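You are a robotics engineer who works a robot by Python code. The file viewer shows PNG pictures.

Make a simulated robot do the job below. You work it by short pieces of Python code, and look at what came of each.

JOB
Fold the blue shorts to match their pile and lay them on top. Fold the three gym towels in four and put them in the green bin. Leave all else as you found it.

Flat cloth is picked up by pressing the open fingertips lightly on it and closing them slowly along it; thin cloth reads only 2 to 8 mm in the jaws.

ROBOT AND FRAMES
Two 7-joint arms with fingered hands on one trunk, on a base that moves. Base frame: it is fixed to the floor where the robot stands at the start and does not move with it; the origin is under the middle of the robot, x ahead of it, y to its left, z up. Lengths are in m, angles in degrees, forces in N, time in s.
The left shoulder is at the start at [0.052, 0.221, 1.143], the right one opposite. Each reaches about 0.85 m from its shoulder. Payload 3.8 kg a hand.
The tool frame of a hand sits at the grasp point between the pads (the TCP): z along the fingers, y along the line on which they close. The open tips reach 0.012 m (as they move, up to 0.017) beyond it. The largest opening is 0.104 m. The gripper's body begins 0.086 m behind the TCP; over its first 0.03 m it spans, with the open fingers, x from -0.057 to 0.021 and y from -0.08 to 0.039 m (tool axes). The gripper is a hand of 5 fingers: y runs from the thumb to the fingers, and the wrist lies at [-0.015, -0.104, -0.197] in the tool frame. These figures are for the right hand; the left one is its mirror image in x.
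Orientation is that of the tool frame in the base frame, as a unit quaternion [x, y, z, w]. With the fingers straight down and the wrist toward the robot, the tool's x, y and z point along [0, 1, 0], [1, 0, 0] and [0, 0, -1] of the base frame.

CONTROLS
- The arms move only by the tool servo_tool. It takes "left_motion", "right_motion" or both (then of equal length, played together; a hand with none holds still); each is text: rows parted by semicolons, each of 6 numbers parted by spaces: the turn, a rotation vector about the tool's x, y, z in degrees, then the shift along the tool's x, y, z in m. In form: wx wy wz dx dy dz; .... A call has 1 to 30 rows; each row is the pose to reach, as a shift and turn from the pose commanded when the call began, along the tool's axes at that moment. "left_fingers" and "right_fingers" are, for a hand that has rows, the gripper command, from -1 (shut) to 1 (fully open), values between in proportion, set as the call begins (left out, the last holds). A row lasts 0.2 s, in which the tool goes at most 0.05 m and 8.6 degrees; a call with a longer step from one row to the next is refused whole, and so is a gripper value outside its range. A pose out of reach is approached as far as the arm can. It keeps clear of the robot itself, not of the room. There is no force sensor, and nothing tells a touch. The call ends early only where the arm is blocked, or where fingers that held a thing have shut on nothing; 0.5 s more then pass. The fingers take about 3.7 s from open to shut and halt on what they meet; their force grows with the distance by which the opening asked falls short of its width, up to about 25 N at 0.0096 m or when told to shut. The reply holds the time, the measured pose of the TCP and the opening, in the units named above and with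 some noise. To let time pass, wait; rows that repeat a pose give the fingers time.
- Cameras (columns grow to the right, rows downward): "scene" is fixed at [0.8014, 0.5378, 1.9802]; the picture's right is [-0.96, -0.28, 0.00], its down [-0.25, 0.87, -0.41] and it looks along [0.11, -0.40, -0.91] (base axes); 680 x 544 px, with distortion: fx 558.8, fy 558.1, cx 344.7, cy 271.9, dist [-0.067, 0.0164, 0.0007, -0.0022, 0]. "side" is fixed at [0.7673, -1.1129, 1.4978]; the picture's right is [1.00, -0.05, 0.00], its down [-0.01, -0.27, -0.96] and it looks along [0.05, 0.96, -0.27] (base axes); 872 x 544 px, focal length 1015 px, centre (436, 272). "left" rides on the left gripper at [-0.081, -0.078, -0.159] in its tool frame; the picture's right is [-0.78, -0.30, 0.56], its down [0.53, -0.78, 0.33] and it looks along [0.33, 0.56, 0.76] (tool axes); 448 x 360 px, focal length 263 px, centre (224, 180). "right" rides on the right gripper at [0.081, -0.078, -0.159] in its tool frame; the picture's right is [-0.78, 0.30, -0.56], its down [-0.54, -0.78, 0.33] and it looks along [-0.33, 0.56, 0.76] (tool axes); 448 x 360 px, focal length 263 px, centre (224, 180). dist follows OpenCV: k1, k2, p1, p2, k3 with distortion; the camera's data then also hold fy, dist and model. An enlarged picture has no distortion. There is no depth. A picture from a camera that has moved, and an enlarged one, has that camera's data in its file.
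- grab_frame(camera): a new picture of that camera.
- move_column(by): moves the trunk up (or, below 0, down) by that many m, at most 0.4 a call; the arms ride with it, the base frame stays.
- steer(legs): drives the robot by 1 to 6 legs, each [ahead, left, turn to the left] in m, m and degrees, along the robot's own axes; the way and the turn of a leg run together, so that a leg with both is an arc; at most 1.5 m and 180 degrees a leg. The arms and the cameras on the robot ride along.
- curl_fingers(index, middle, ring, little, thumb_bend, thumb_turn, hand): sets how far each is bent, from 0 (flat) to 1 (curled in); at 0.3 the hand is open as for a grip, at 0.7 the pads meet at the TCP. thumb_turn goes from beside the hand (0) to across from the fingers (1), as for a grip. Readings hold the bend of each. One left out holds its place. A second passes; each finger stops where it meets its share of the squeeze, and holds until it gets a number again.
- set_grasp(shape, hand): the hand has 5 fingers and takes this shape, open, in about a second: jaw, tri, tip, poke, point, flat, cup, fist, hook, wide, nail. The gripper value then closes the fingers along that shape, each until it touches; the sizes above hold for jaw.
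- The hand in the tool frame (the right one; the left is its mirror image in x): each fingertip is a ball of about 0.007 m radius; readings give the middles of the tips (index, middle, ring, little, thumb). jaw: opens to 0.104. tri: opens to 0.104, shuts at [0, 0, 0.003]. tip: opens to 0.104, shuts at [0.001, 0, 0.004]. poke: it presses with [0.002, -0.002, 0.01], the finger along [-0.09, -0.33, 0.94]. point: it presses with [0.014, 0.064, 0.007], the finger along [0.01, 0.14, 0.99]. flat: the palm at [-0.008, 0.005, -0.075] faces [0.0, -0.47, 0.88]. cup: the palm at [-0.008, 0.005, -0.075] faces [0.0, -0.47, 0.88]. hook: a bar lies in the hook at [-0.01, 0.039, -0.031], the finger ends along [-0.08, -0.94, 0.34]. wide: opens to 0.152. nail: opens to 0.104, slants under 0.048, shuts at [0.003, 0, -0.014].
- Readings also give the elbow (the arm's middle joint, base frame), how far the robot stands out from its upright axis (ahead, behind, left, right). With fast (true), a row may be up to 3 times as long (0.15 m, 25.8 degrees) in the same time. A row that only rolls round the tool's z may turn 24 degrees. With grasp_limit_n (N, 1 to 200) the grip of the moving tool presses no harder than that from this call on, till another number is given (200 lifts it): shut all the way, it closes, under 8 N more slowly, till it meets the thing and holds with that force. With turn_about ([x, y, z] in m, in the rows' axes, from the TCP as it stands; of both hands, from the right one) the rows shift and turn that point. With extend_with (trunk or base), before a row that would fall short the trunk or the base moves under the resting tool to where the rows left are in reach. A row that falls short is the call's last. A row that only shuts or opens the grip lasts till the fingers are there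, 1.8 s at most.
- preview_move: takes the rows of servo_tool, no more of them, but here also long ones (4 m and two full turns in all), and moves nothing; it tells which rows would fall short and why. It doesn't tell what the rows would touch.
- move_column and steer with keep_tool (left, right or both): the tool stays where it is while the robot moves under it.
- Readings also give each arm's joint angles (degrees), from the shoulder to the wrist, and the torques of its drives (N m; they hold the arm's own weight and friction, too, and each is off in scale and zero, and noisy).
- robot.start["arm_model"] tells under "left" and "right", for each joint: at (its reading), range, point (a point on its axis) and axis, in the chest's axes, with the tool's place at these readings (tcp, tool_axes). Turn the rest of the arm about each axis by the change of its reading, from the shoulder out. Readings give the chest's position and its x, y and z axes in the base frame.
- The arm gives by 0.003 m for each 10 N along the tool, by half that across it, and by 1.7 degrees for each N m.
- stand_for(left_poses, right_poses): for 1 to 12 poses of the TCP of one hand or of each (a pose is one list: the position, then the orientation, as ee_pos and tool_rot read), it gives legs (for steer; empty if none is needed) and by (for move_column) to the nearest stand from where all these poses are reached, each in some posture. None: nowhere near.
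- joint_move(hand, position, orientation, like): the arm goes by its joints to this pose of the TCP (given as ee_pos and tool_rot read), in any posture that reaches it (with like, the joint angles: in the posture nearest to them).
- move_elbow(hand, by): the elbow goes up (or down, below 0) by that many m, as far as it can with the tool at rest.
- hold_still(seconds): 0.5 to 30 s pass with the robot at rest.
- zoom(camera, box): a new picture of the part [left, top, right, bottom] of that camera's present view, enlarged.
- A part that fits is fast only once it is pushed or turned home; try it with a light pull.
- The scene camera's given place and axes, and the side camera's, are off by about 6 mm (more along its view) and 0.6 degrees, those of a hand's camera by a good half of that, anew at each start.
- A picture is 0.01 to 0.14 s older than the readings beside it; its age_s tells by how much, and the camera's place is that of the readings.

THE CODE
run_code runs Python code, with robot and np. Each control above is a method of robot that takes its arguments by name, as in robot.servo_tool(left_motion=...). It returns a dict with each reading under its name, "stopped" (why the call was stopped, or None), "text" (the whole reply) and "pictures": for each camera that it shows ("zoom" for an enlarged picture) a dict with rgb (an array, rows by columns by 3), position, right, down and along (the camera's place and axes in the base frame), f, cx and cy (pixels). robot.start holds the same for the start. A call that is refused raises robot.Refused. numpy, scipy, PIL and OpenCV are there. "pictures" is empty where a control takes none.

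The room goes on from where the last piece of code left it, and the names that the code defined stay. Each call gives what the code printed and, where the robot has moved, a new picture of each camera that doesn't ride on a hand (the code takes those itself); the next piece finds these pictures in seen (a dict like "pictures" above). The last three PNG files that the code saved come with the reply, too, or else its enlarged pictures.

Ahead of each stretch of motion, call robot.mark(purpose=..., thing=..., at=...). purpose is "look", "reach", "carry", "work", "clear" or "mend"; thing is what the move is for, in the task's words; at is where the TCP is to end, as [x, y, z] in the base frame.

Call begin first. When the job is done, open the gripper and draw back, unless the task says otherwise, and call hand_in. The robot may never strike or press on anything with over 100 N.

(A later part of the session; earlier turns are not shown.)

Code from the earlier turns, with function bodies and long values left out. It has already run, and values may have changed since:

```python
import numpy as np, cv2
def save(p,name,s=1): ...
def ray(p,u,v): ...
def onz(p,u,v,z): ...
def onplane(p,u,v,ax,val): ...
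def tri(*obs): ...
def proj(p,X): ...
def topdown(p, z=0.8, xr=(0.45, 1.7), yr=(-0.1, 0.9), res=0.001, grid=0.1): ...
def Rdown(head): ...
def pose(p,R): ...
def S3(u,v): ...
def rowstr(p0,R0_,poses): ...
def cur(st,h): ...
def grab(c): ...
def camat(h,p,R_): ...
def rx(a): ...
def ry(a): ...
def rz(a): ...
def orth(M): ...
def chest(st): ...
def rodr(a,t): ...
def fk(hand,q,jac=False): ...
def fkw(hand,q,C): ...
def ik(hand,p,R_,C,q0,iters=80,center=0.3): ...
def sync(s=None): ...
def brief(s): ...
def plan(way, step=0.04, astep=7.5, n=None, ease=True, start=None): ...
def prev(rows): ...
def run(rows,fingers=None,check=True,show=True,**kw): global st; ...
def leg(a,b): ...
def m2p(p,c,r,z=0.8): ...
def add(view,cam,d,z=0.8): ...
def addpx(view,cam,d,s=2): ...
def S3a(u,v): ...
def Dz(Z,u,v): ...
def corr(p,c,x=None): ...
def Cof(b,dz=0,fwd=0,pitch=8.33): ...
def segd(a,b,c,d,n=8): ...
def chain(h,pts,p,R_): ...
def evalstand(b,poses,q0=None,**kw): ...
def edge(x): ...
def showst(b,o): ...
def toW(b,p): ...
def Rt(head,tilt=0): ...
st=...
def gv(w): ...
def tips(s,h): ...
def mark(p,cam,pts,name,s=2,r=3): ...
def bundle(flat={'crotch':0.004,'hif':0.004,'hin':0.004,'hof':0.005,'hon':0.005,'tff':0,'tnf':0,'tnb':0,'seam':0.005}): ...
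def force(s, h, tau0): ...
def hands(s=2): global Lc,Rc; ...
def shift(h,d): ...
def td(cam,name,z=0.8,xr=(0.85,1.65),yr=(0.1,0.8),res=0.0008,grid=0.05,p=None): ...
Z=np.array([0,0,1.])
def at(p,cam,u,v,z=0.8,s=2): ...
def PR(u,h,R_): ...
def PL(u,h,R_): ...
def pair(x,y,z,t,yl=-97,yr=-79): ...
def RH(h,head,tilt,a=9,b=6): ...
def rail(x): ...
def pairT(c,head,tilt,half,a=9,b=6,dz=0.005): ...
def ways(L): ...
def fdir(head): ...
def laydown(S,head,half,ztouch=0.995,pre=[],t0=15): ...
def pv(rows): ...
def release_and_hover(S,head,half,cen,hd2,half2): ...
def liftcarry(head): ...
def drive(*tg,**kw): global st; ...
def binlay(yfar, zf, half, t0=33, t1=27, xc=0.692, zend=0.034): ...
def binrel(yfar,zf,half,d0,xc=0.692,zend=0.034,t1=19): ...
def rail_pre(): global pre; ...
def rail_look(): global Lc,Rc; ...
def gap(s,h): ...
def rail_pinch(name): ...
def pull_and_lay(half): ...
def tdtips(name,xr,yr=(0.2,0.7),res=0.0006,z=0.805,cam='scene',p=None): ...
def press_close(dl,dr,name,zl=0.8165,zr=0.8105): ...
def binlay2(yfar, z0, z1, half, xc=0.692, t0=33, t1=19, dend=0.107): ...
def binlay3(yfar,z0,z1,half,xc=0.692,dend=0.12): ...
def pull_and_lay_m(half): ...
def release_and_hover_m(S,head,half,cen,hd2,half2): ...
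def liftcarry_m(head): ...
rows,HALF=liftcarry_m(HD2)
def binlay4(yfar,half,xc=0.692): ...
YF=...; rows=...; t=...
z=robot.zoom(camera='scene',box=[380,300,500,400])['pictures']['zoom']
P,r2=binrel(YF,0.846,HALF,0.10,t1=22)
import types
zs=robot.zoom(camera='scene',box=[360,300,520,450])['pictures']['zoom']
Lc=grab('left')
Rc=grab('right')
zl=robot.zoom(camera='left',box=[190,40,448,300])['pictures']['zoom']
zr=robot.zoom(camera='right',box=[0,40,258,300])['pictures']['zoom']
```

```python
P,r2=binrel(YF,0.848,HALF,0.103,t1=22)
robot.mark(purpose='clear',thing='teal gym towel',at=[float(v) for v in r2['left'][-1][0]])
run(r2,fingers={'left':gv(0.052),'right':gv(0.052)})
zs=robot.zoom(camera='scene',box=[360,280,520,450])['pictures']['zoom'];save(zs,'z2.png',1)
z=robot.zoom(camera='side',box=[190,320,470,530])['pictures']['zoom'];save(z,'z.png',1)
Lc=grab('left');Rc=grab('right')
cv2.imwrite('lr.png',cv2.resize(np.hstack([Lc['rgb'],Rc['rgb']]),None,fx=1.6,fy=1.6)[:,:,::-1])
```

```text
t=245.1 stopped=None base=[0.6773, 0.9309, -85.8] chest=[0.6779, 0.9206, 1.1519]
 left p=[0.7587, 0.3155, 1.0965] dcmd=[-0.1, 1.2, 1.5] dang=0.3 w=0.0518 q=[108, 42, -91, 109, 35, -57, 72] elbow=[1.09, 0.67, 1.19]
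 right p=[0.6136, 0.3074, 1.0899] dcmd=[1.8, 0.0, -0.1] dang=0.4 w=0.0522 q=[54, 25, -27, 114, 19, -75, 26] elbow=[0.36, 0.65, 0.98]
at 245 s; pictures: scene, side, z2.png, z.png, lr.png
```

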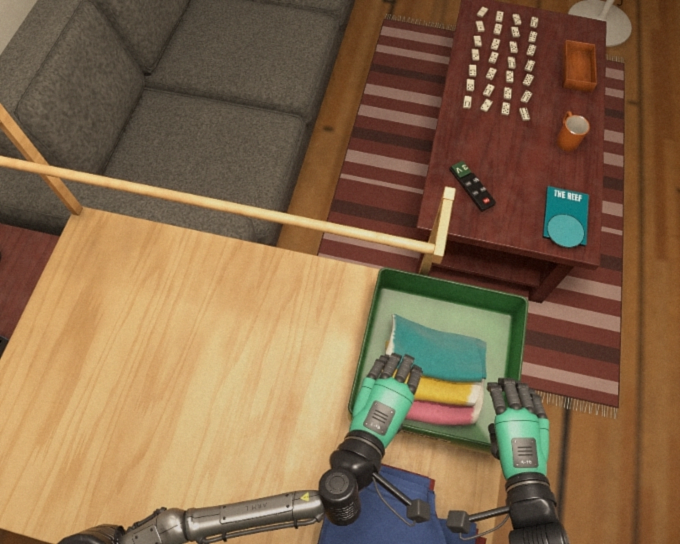

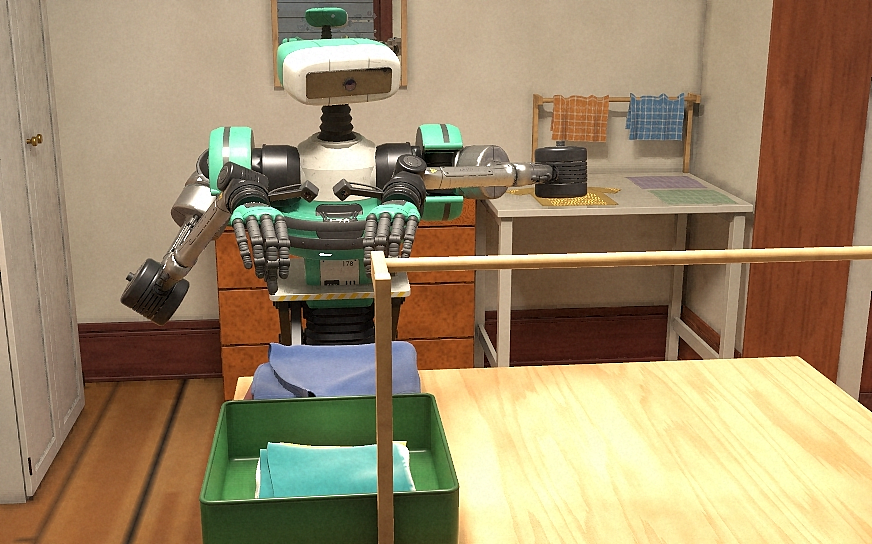

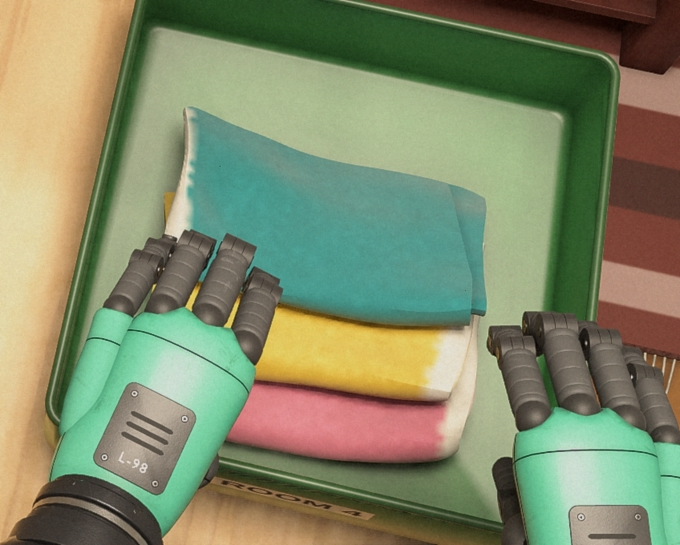

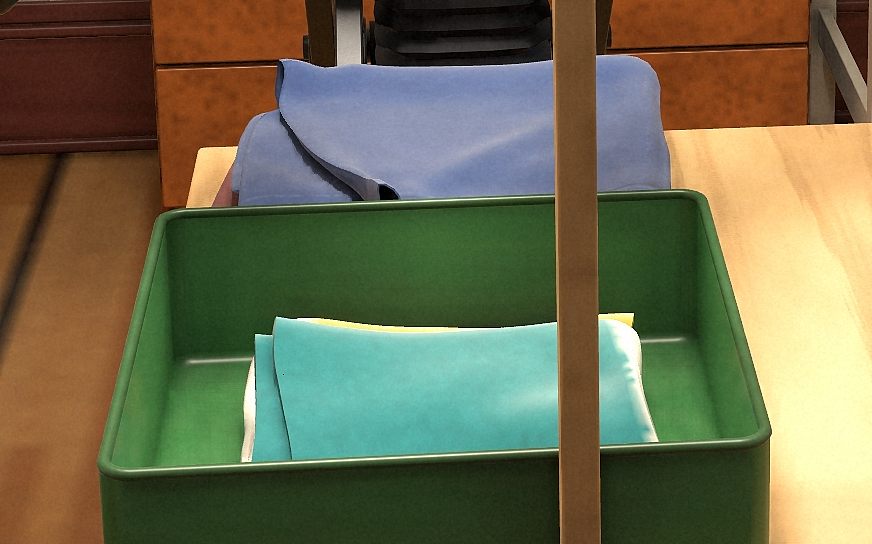

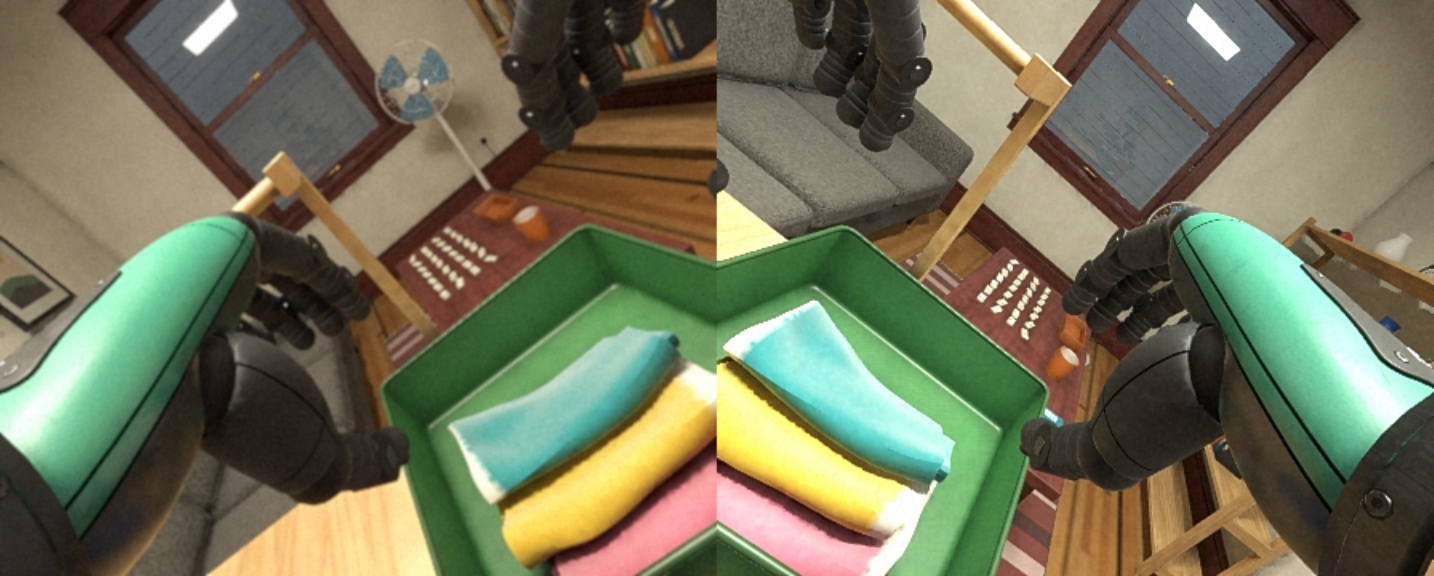

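```python
td('scene','t.png',z=0.85,xr=(0.5,0.9),yr=(0.0,0.36),res=0.00045,p=zs)
zl=robot.zoom(camera='left',box=[260,170,448,360])['pictures']['zoom'];save(zl,'zl.png',2)
zr=robot.zoom(camera='right',box=[0,170,188,360])['pictures']['zoom'];save(zr,'zr.png',2)
print(zl['rgb'].shape)
```

```text
(360, 448, 3)
at 245 s; pictures: t.png, zl.png, zr.png
```

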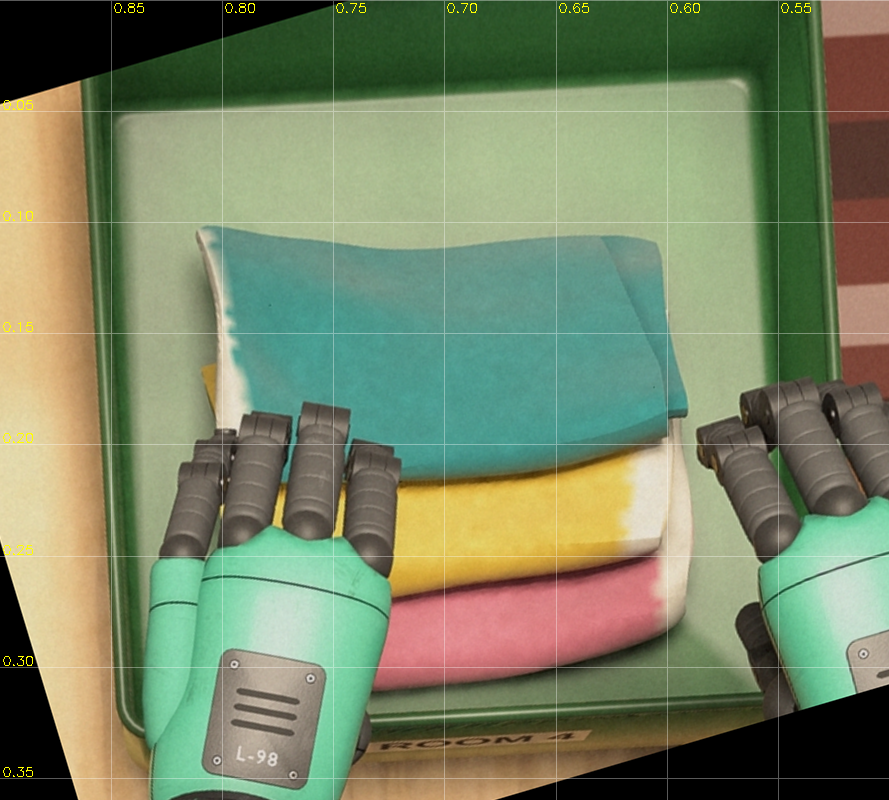

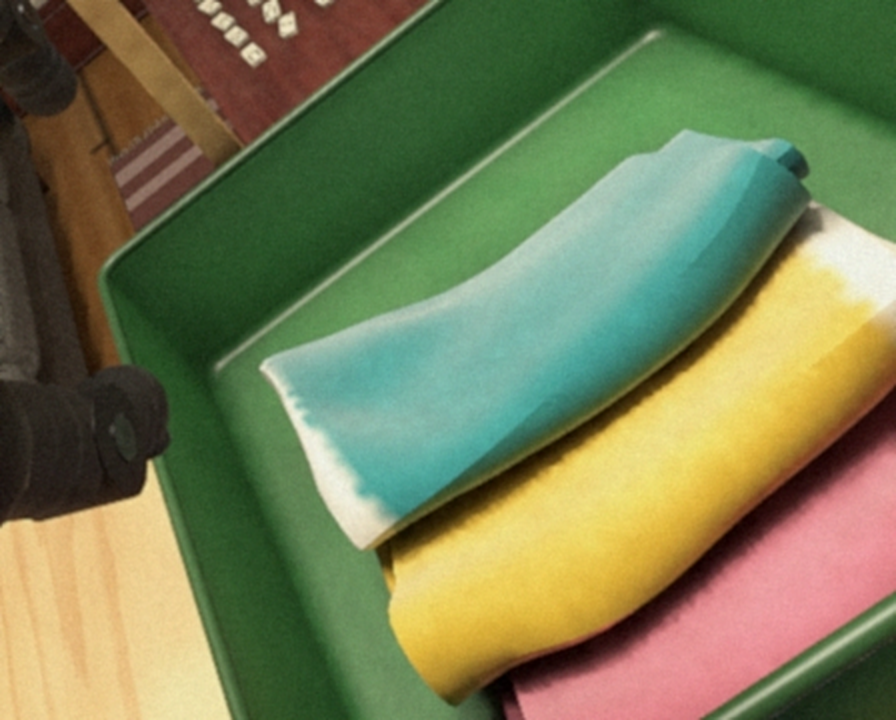

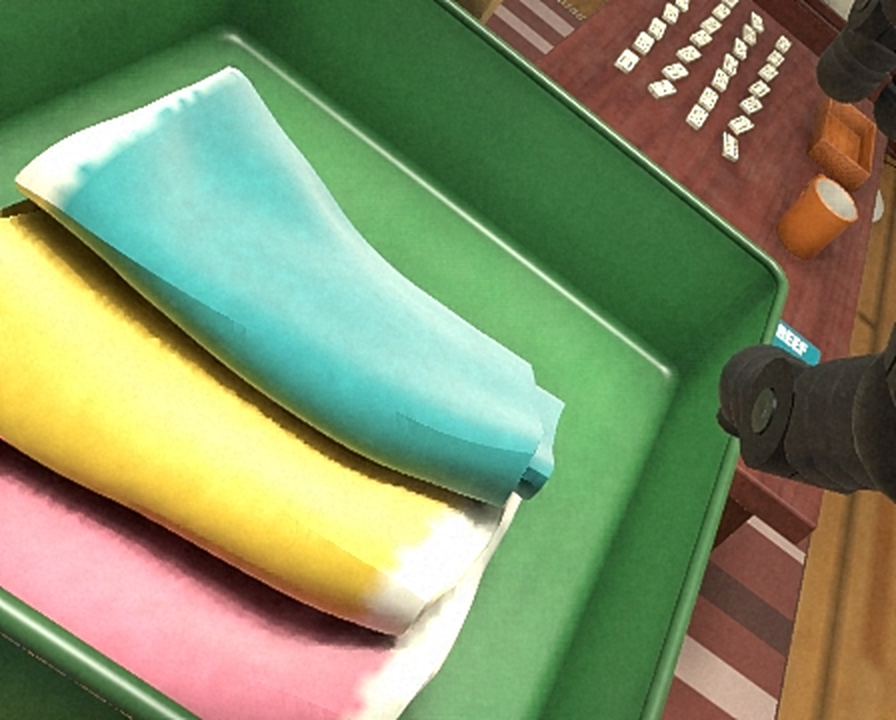

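```python
b=st['robot x, y, heading']
e=pairT(toW(b,[0.47,0,1.15]),b[2],42,0.19,6.5,8)
rows=plan(ways([e]),step=0.03)
print(prev(rows),len(rows['left']))
robot.mark(purpose='clear',thing='teal gym towel',at=[float(v) for v in e['left'][0]])
run(rows,fingers={'left':1,'right':1})
zs=robot.zoom(camera='scene',box=[290,260,550,544])['pictures']['zoom'];save(zs,'z2.png',1)
z=robot.zoom(camera='side',box=[190,320,470,530])['pictures']['zoom'];save(z,'z.png',1)
Lc=grab('left');Rc=grab('right')
cv2.imwrite('lr.png',cv2.resize(np.hstack([Lc['rgb'],Rc['rgb']]),None,fx=1.6,fy=1.6)[:,:,::-1])
```

```text
left hand would fall short: row 8, 9 (row 8: joint 4 at its end (1 is at the shoulder); short by 0.017 m and 1.0 degrees; the last pose is in reach with the trunk moved by -0.1 m; with extend_with the robot looks for a place from which the rows are in reach) | right hand would fall short: row 8, 9 (row 8: joint 4 at its end (1 is at the shoulder); short by 0.015 m and 1.0 degrees; the last pose is in reach with the trunk moved by -0.1 m; with extend_with the robot looks for a place from which the rows are in reach) 9
Traceback (most recent call last):
  File "code93", line 6, in <module>
    run(rows,fingers={'left':1,'right':1})
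    ~~~^^^^^^^^^^^^^^^^^^^^^^^^^^^^^^^^^^^
  File "code12", line 51, in run
    if 'short' in t: raise RuntimeError('preview: '+t)
                     ^^^^^^^^^^^^^^^^^^^^^^^^^^^^^^^^^
RuntimeError: preview: left hand would fall short: row 8, 9 (row 8: joint 4 at its end (1 is at the shoulder); short by 0.017 m and 1.0 degrees; the last pose is in reach with the trunk moved by -0.1 m; with extend_with the robot looks for a place from which the rows are in reach) | right hand would fall short: row 8, 9 (row 8: joint 4 at its end (1 is at the shoulder); short by 0.015 m and 1.0 degrees; the last pose is in reach with the trunk moved by -0.1 m; with extend_with the robot looks for a place from which the rows are in reach)
at 245 s; pictures: scene, side
```

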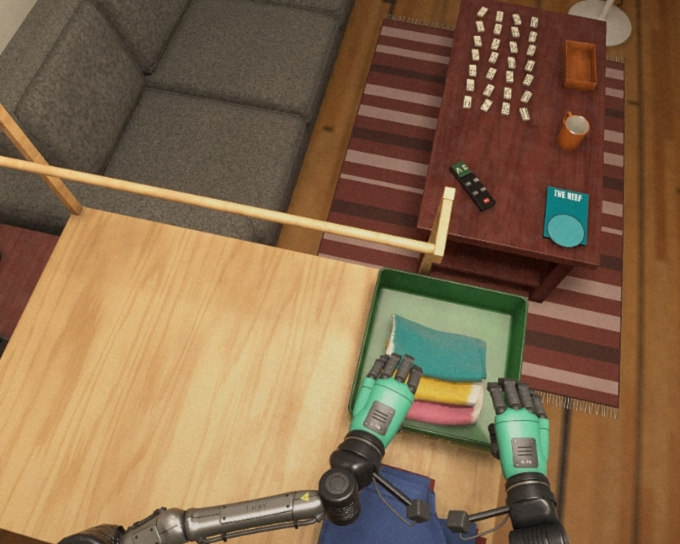

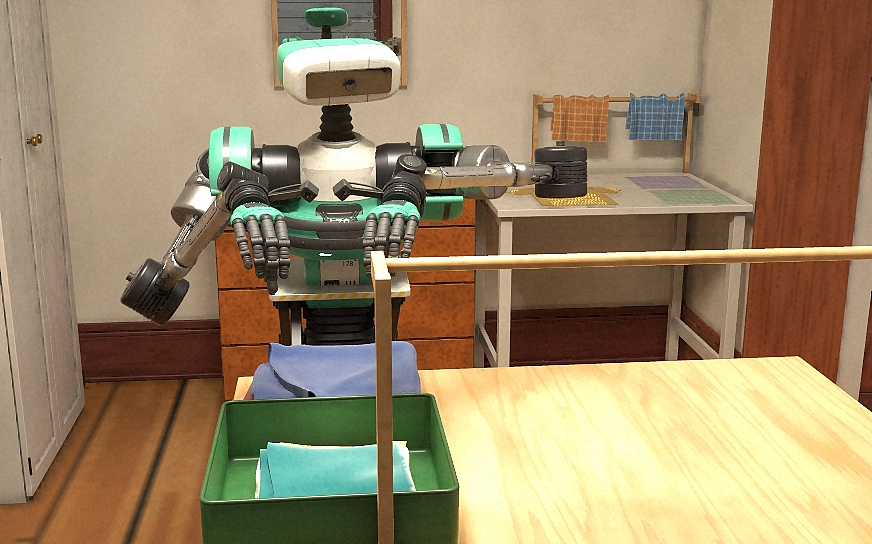

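```python
e=pairT(toW(b,[0.535,0,1.13]),b[2],38,0.20,6.5,8)
rows=plan(ways([e]),step=0.024)
print(prev(rows),len(rows['left']))
robot.mark(purpose='clear',thing='teal gym towel',at=[float(v) for v in e['left'][0]])
run(rows,fingers={'left':1,'right':1})
zs=robot.zoom(camera='scene',box=[290,260,550,544])['pictures']['zoom'];save(zs,'z2.png',1)
z=robot.zoom(camera='side',box=[190,320,470,530])['pictures']['zoom'];save(z,'z.png',1)
Lc=grab('left');Rc=grab('right')
cv2.imwrite('lr.png',cv2.resize(np.hstack([Lc['rgb'],Rc['rgb']]),None,fx=1.6,fy=1.6)[:,:,::-1])
```

```text
every row is in reach 9
t=247.3 stopped=None base=[0.6773, 0.9309, -85.8] chest=[0.6778, 0.9202, 1.1519]
 left p=[0.9148, 0.4124, 1.1358] dcmd=[-1.1, 0.4, 0.8] dang=0.3 w=0.0966 q=[110, 79, -86, 134, 40, -51, 65] elbow=[1.19, 0.84, 1.16]
 right p=[0.5194, 0.3825, 1.1296] dcmd=[2.4, -0.2, -0.4] dang=0.2 w=0.1014 q=[39, 39, -6, 134, 31, -77, 26] elbow=[0.29, 0.71, 0.96]
at 248 s; pictures: scene, side, z2.png, z.png, lr.png
```

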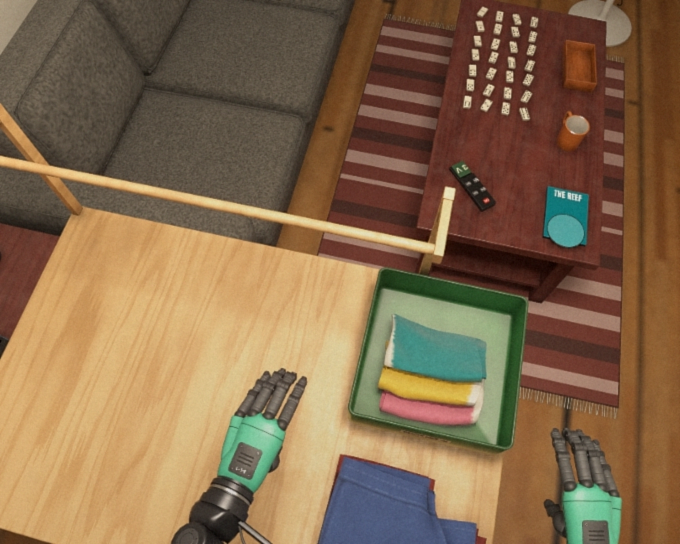

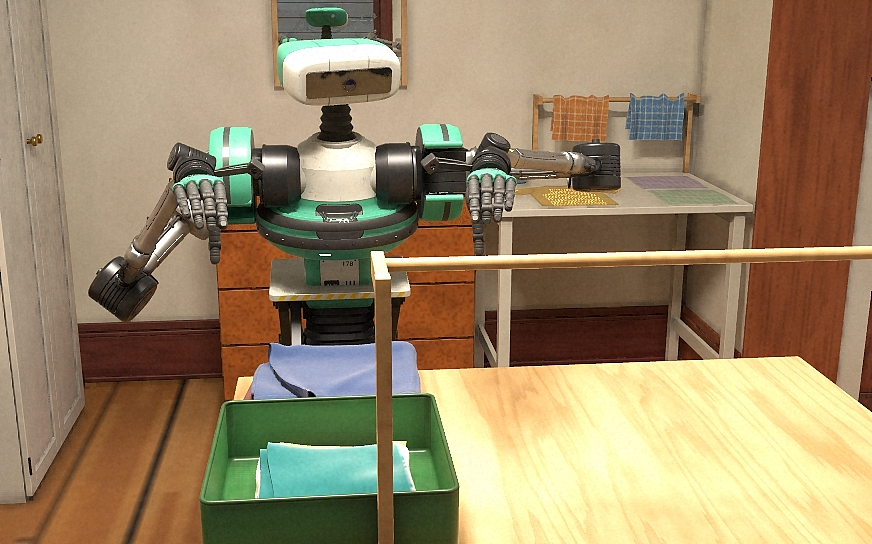

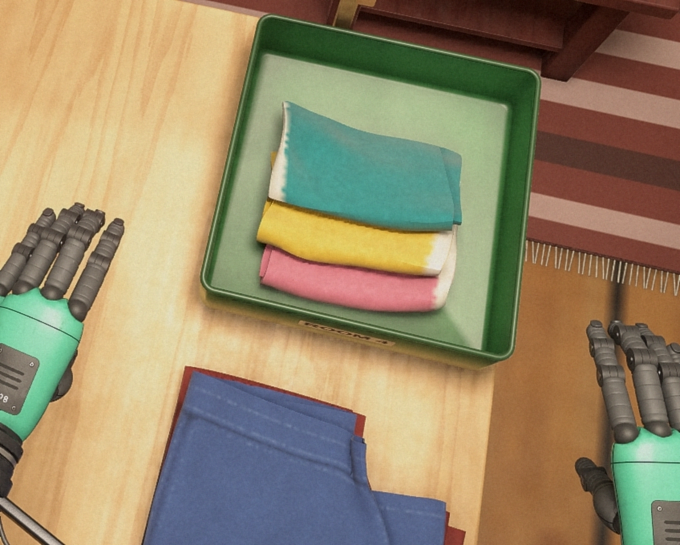

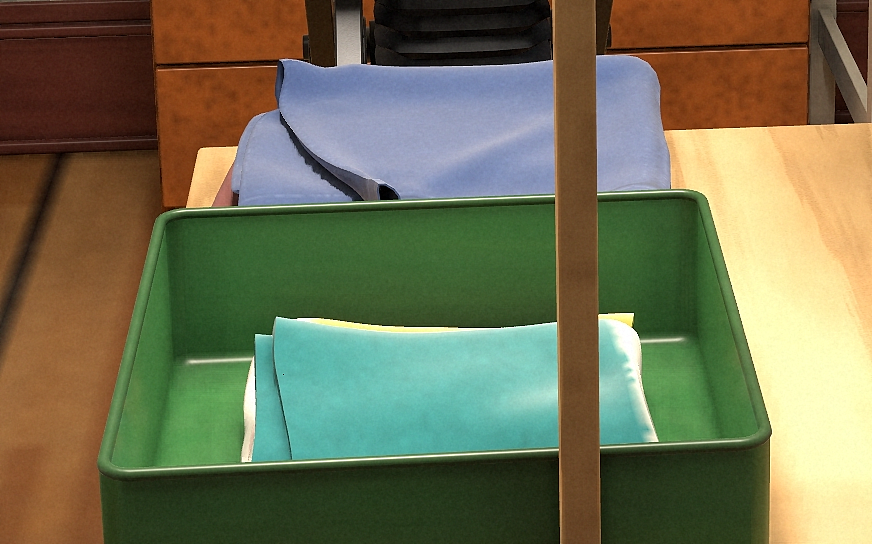

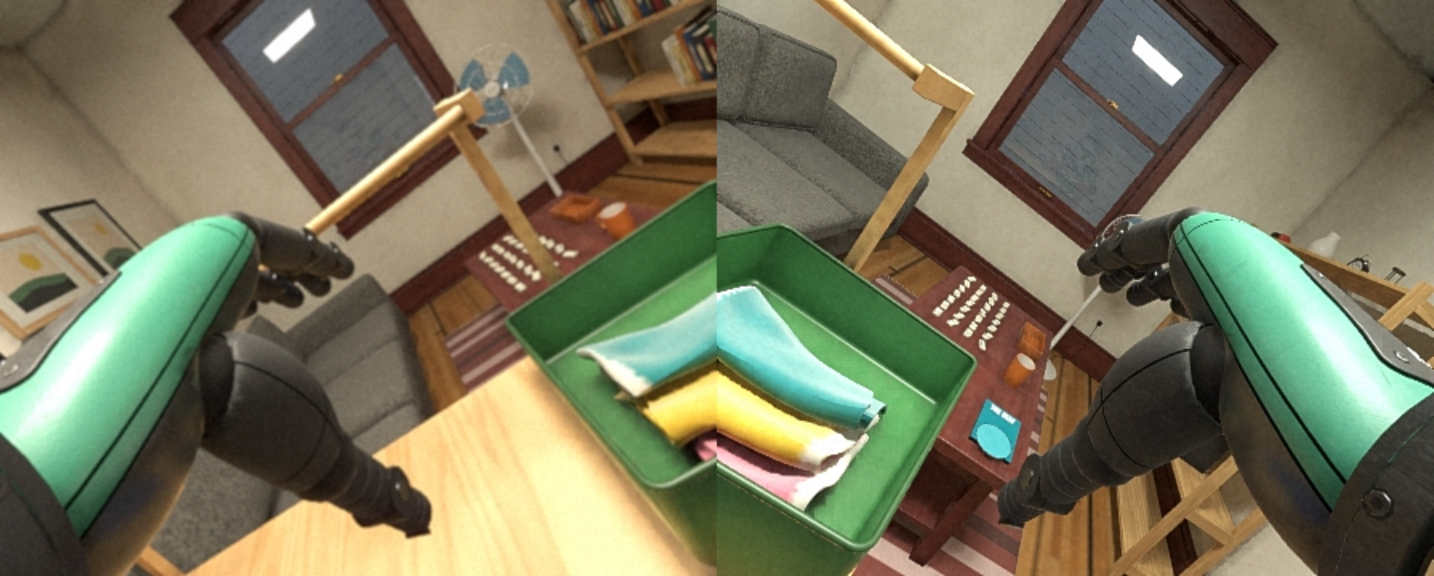

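```python
s0=robot.start['pictures']
a=np.hstack([s0['scene']['rgb'],grab('scene')['rgb']]);cv2.imwrite('cmp.png',a[:,:,::-1])
zl=robot.zoom(camera='left',box=[348,185,448,300])['pictures']['zoom']
zr=robot.zoom(camera='right',box=[20,215,140,330])['pictures']['zoom']
cv2.imwrite('lr.png',cv2.resize(np.hstack([zl['rgb'],zr['rgb']]),None,fx=1.6,fy=1.6)[:,:,::-1])
a=np.vstack([s0['side']['rgb'],grab('side')['rgb']]);cv2.imwrite('cmp2.png',a[:,:,::-1])
```

```text
at 250 s; pictures: cmp.png, lr.png, cmp2.png
```

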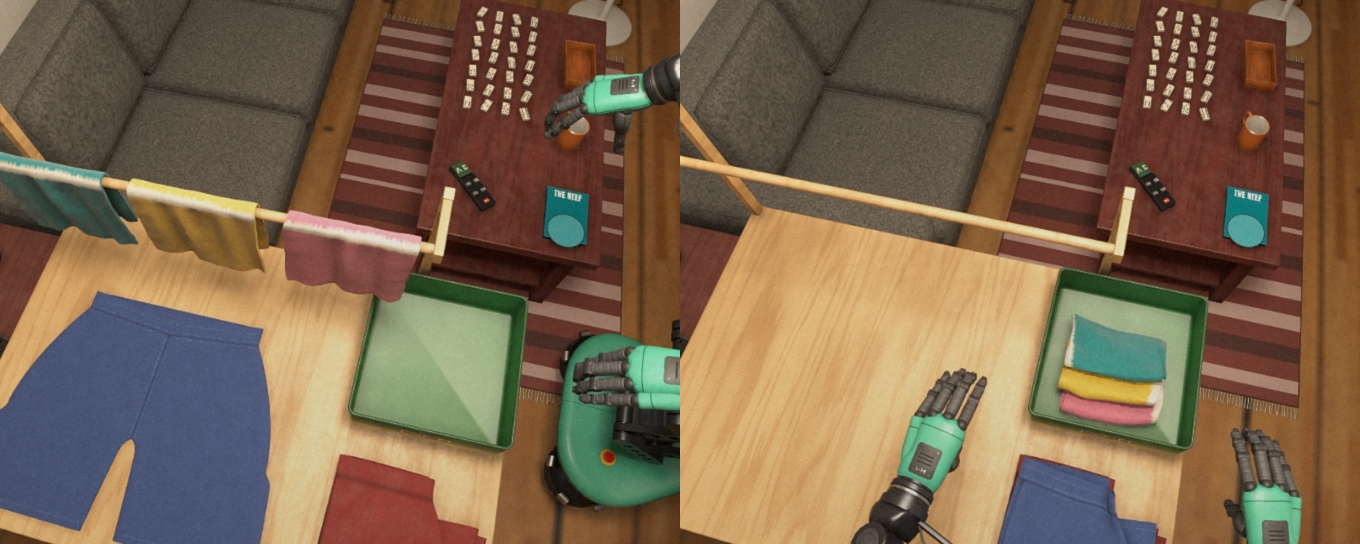

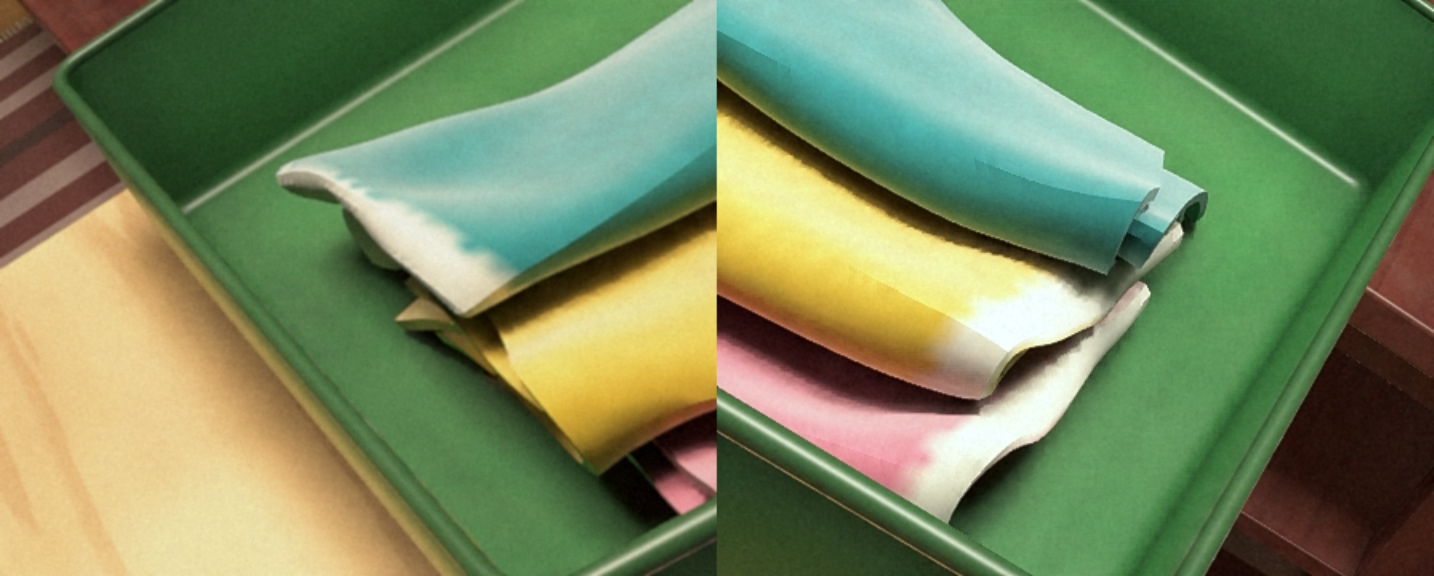

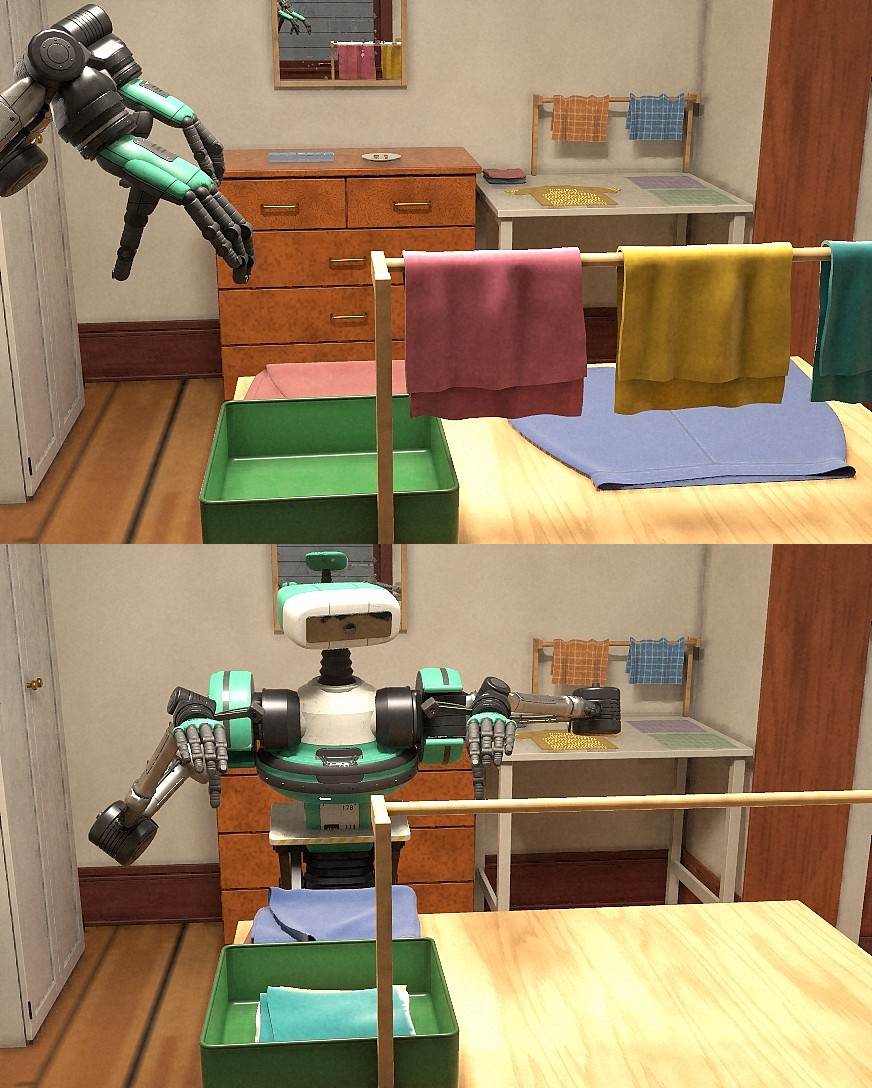

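```python
zl=robot.zoom(camera='left',box=[348,185,448,300])['pictures']['zoom']
zr=robot.zoom(camera='right',box=[20,215,140,330])['pictures']['zoom']
qs=corr(zs,'scene')
print('top corner',tri((zl,283/1.6,177/1.6),(qs,286,101)))
print('fold end',tri((zl,466/1.6,316/1.6),(qs,270,199)))
for z in(0.80,0.81,0.82): print(z,'low corner',onz(zl,400/1.6,268/1.6,z),'bulge',onz(zl,345/1.6,215/1.6,z+0.02),'yellow corner',onz(zl,396/1.6,320/1.6,z+0.01))
print('yellow corner',tri((zl,396/1.6,320/1.6),(qs,272,153)))
print('free end: inner layer far bend',tri((zr,(1207-717)/1.6,195/1.6),(qs,461,155)))
print('free end: top fold corner',tri((zr,(1157-717)/1.6,190/1.6),(qs,453,226)))
zl2=robot.zoom(camera='left',box=[358,205,433,270])['pictures']['zoom']
zr2=robot.zoom(camera='right',box=[60,228,135,293])['pictures']['zoom']
def enh(im,g=0.7): return (255*(im/255.)**g).astype(np.uint8)
cv2.imwrite('a.png',cv2.resize(enh(zl2['rgb']),None,fx=2.2,fy=2.2,interpolation=cv2.INTER_CUBIC)[:,:,::-1])
cv2.imwrite('b.png',cv2.resize(enh(zr2['rgb'],0.85),None,fx=2.2,fy=2.2,interpolation=cv2.INTER_CUBIC)[:,:,::-1])
z=robot.zoom(camera='scene',box=[375,305,495,425])['pictures']['zoom'];save(z,'c.png',1.5 if False else 1)
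print(zl2['position'],zr2['position'])
```

```text
top corner (array([0.8063, 0.101 , 0.8471]), [0.0022, 0.0022])
fold end (array([0.796 , 0.2209, 0.8604]), [0.0013, 0.0013])
0.8 low corner [0.7892978  0.12289048 0.8       ] bulge [0.79309957 0.10561627 0.82      ] yellow corner [0.80513741 0.15568001 0.81      ]
0.81 low corner [0.79085519 0.13402045 0.81      ] bulge [0.79463942 0.11775579 0.83      ] yellow corner [0.80633917 0.16627065 0.82      ]
0.82 low corner [0.79241258 0.14515042 0.82      ] bulge [0.79617927 0.12989531 0.84      ] yellow corner [0.80754093 0.17686129 0.83      ]
yellow corner (array([0.8067, 0.1525, 0.8074]), [0.0019, 0.0019])
free end: inner layer far bend (array([0.5991, 0.0928, 0.8065]), [0.002, 0.002])
free end: top fold corner (array([0.6051, 0.202 , 0.8893]), [0.001, 0.001])
[0.8534 0.581  1.2116] [0.5573 0.5582 1.2058]
at 252 s; pictures: a.png, b.png, c.png
```

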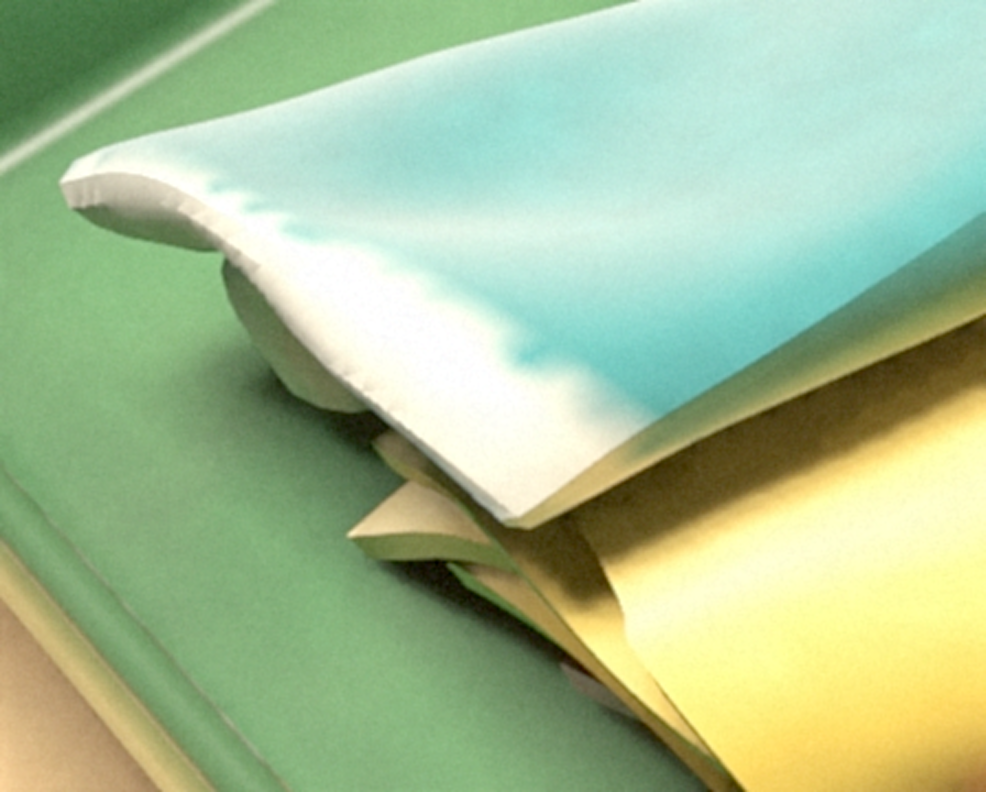

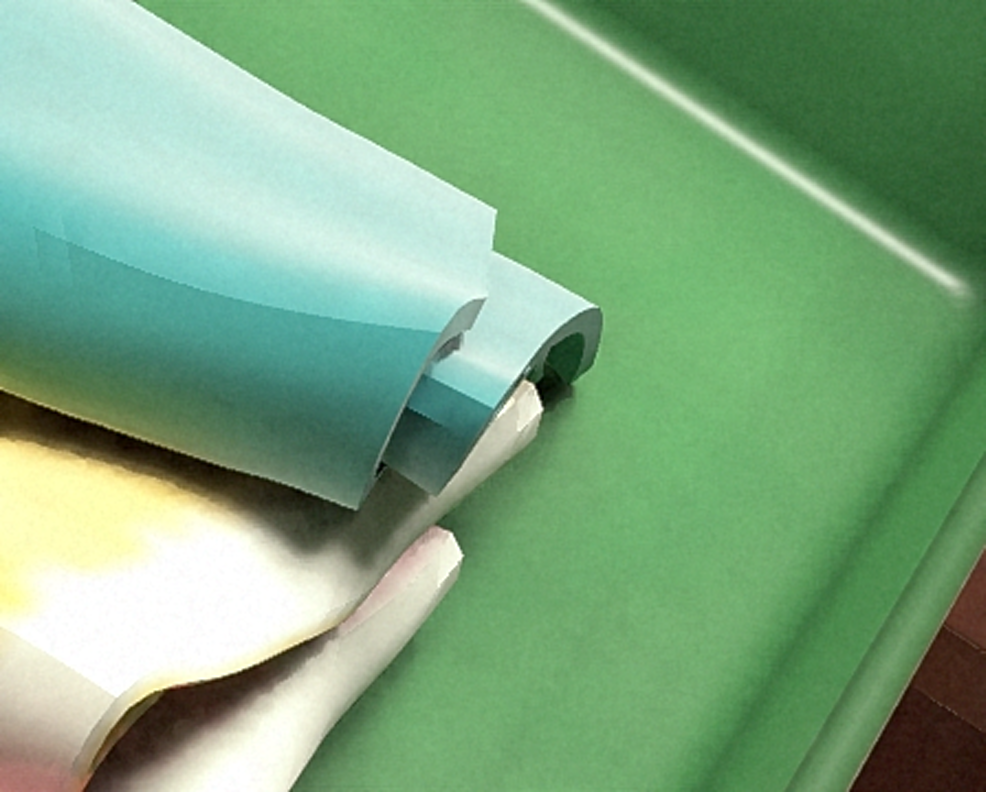

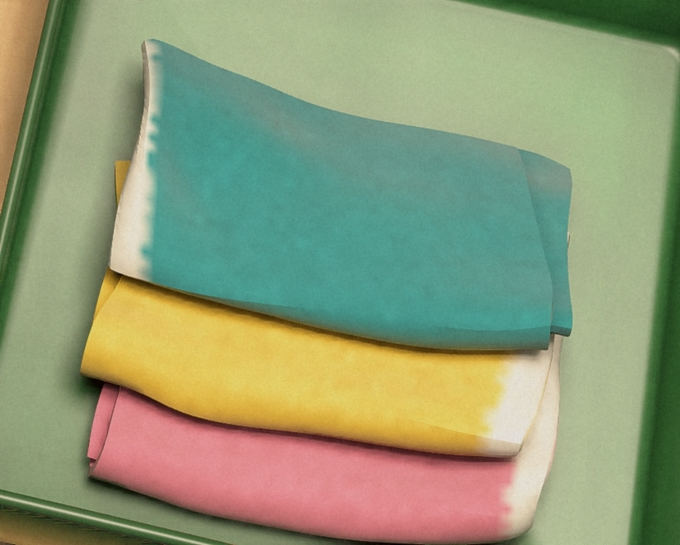

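```python
print(st['stands out'],st['chest position'],st['chest axes'],st['trunk travel left (down, up)'])
print(robot.start['chest position'],robot.start['chest axes'])
f=fdir(-87.3)
def PB(y,z,t,half=0.074,xc=0.692): return pairT(np.array([xc,0.169,0])+f*(0.169-y)+Z*z,-87.3,t,half,6.5,12)
for y0 in(0.07,0.055,0.04):
    L=[PB(y0,0.925,37),PB(y0+0.06,0.89,30),PB(y0+0.12,0.86,22),PB(0.2,0.88,25)]
    r=robot.stand_for(left_poses=[pose(*w['left']) for w in L],right_poses=[pose(*w['right']) for w in L])
    print(y0,{k:v for k,v in r.items() if k in('legs','by','text')})
```

```text
[0.6, 0.39, 0.57, 0.48] [0.6778, 0.9202, 1.1519] [[0.0721, -0.9873, -0.1414], [0.9973, 0.0728, 0.0], [0.0103, -0.141, 0.99]] [-0.225, 0.231]
[0.0014, 0.0189, 1.151] [[0.9908, -0.0022, -0.1355], [0.0, 0.9999, -0.0165], [0.1355, 0.0163, 0.9906]]
0.07 {'text': 'legs: [[0.15, 0.15, 0.0]]\nby: -0.1', 'legs': [[0.15, 0.15, 0.0]], 'by': -0.1}
0.055 {'text': 'legs: [[0.15, 0.15, 0.0]]\nby: -0.1', 'legs': [[0.15, 0.15, 0.0]], 'by': -0.1}
0.04 {'text': 'legs: [[0.15, 0.15, 0.0]]\nby: -0.1', 'legs': [[0.15, 0.15, 0.0]], 'by': -0.1}
at 254 s; pictures: scene, side
```

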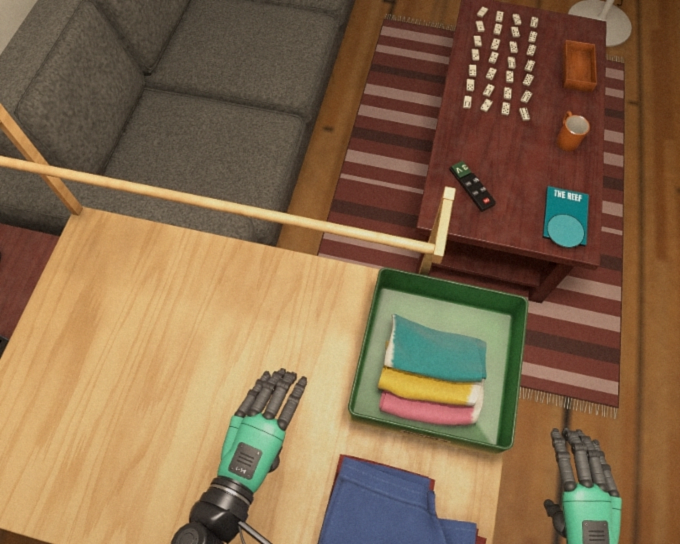

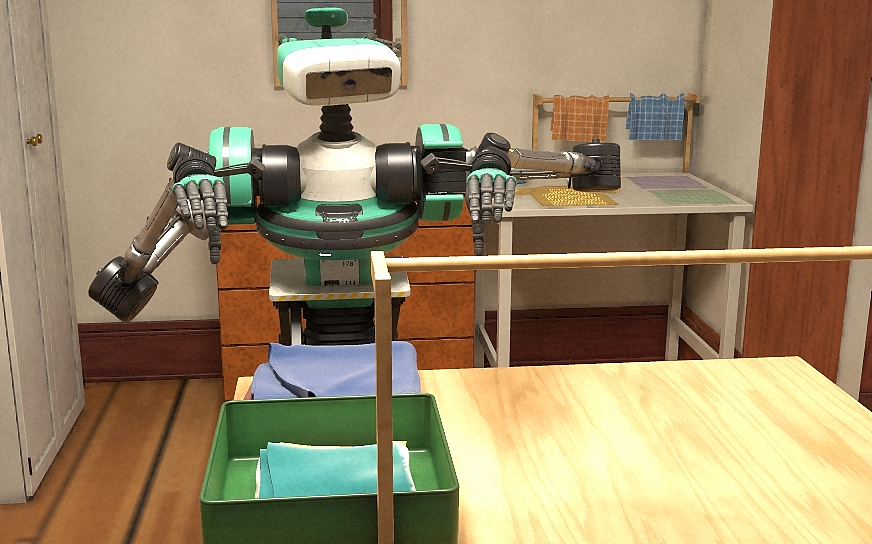

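Request:
hand_in()

```text
Handed in.
```

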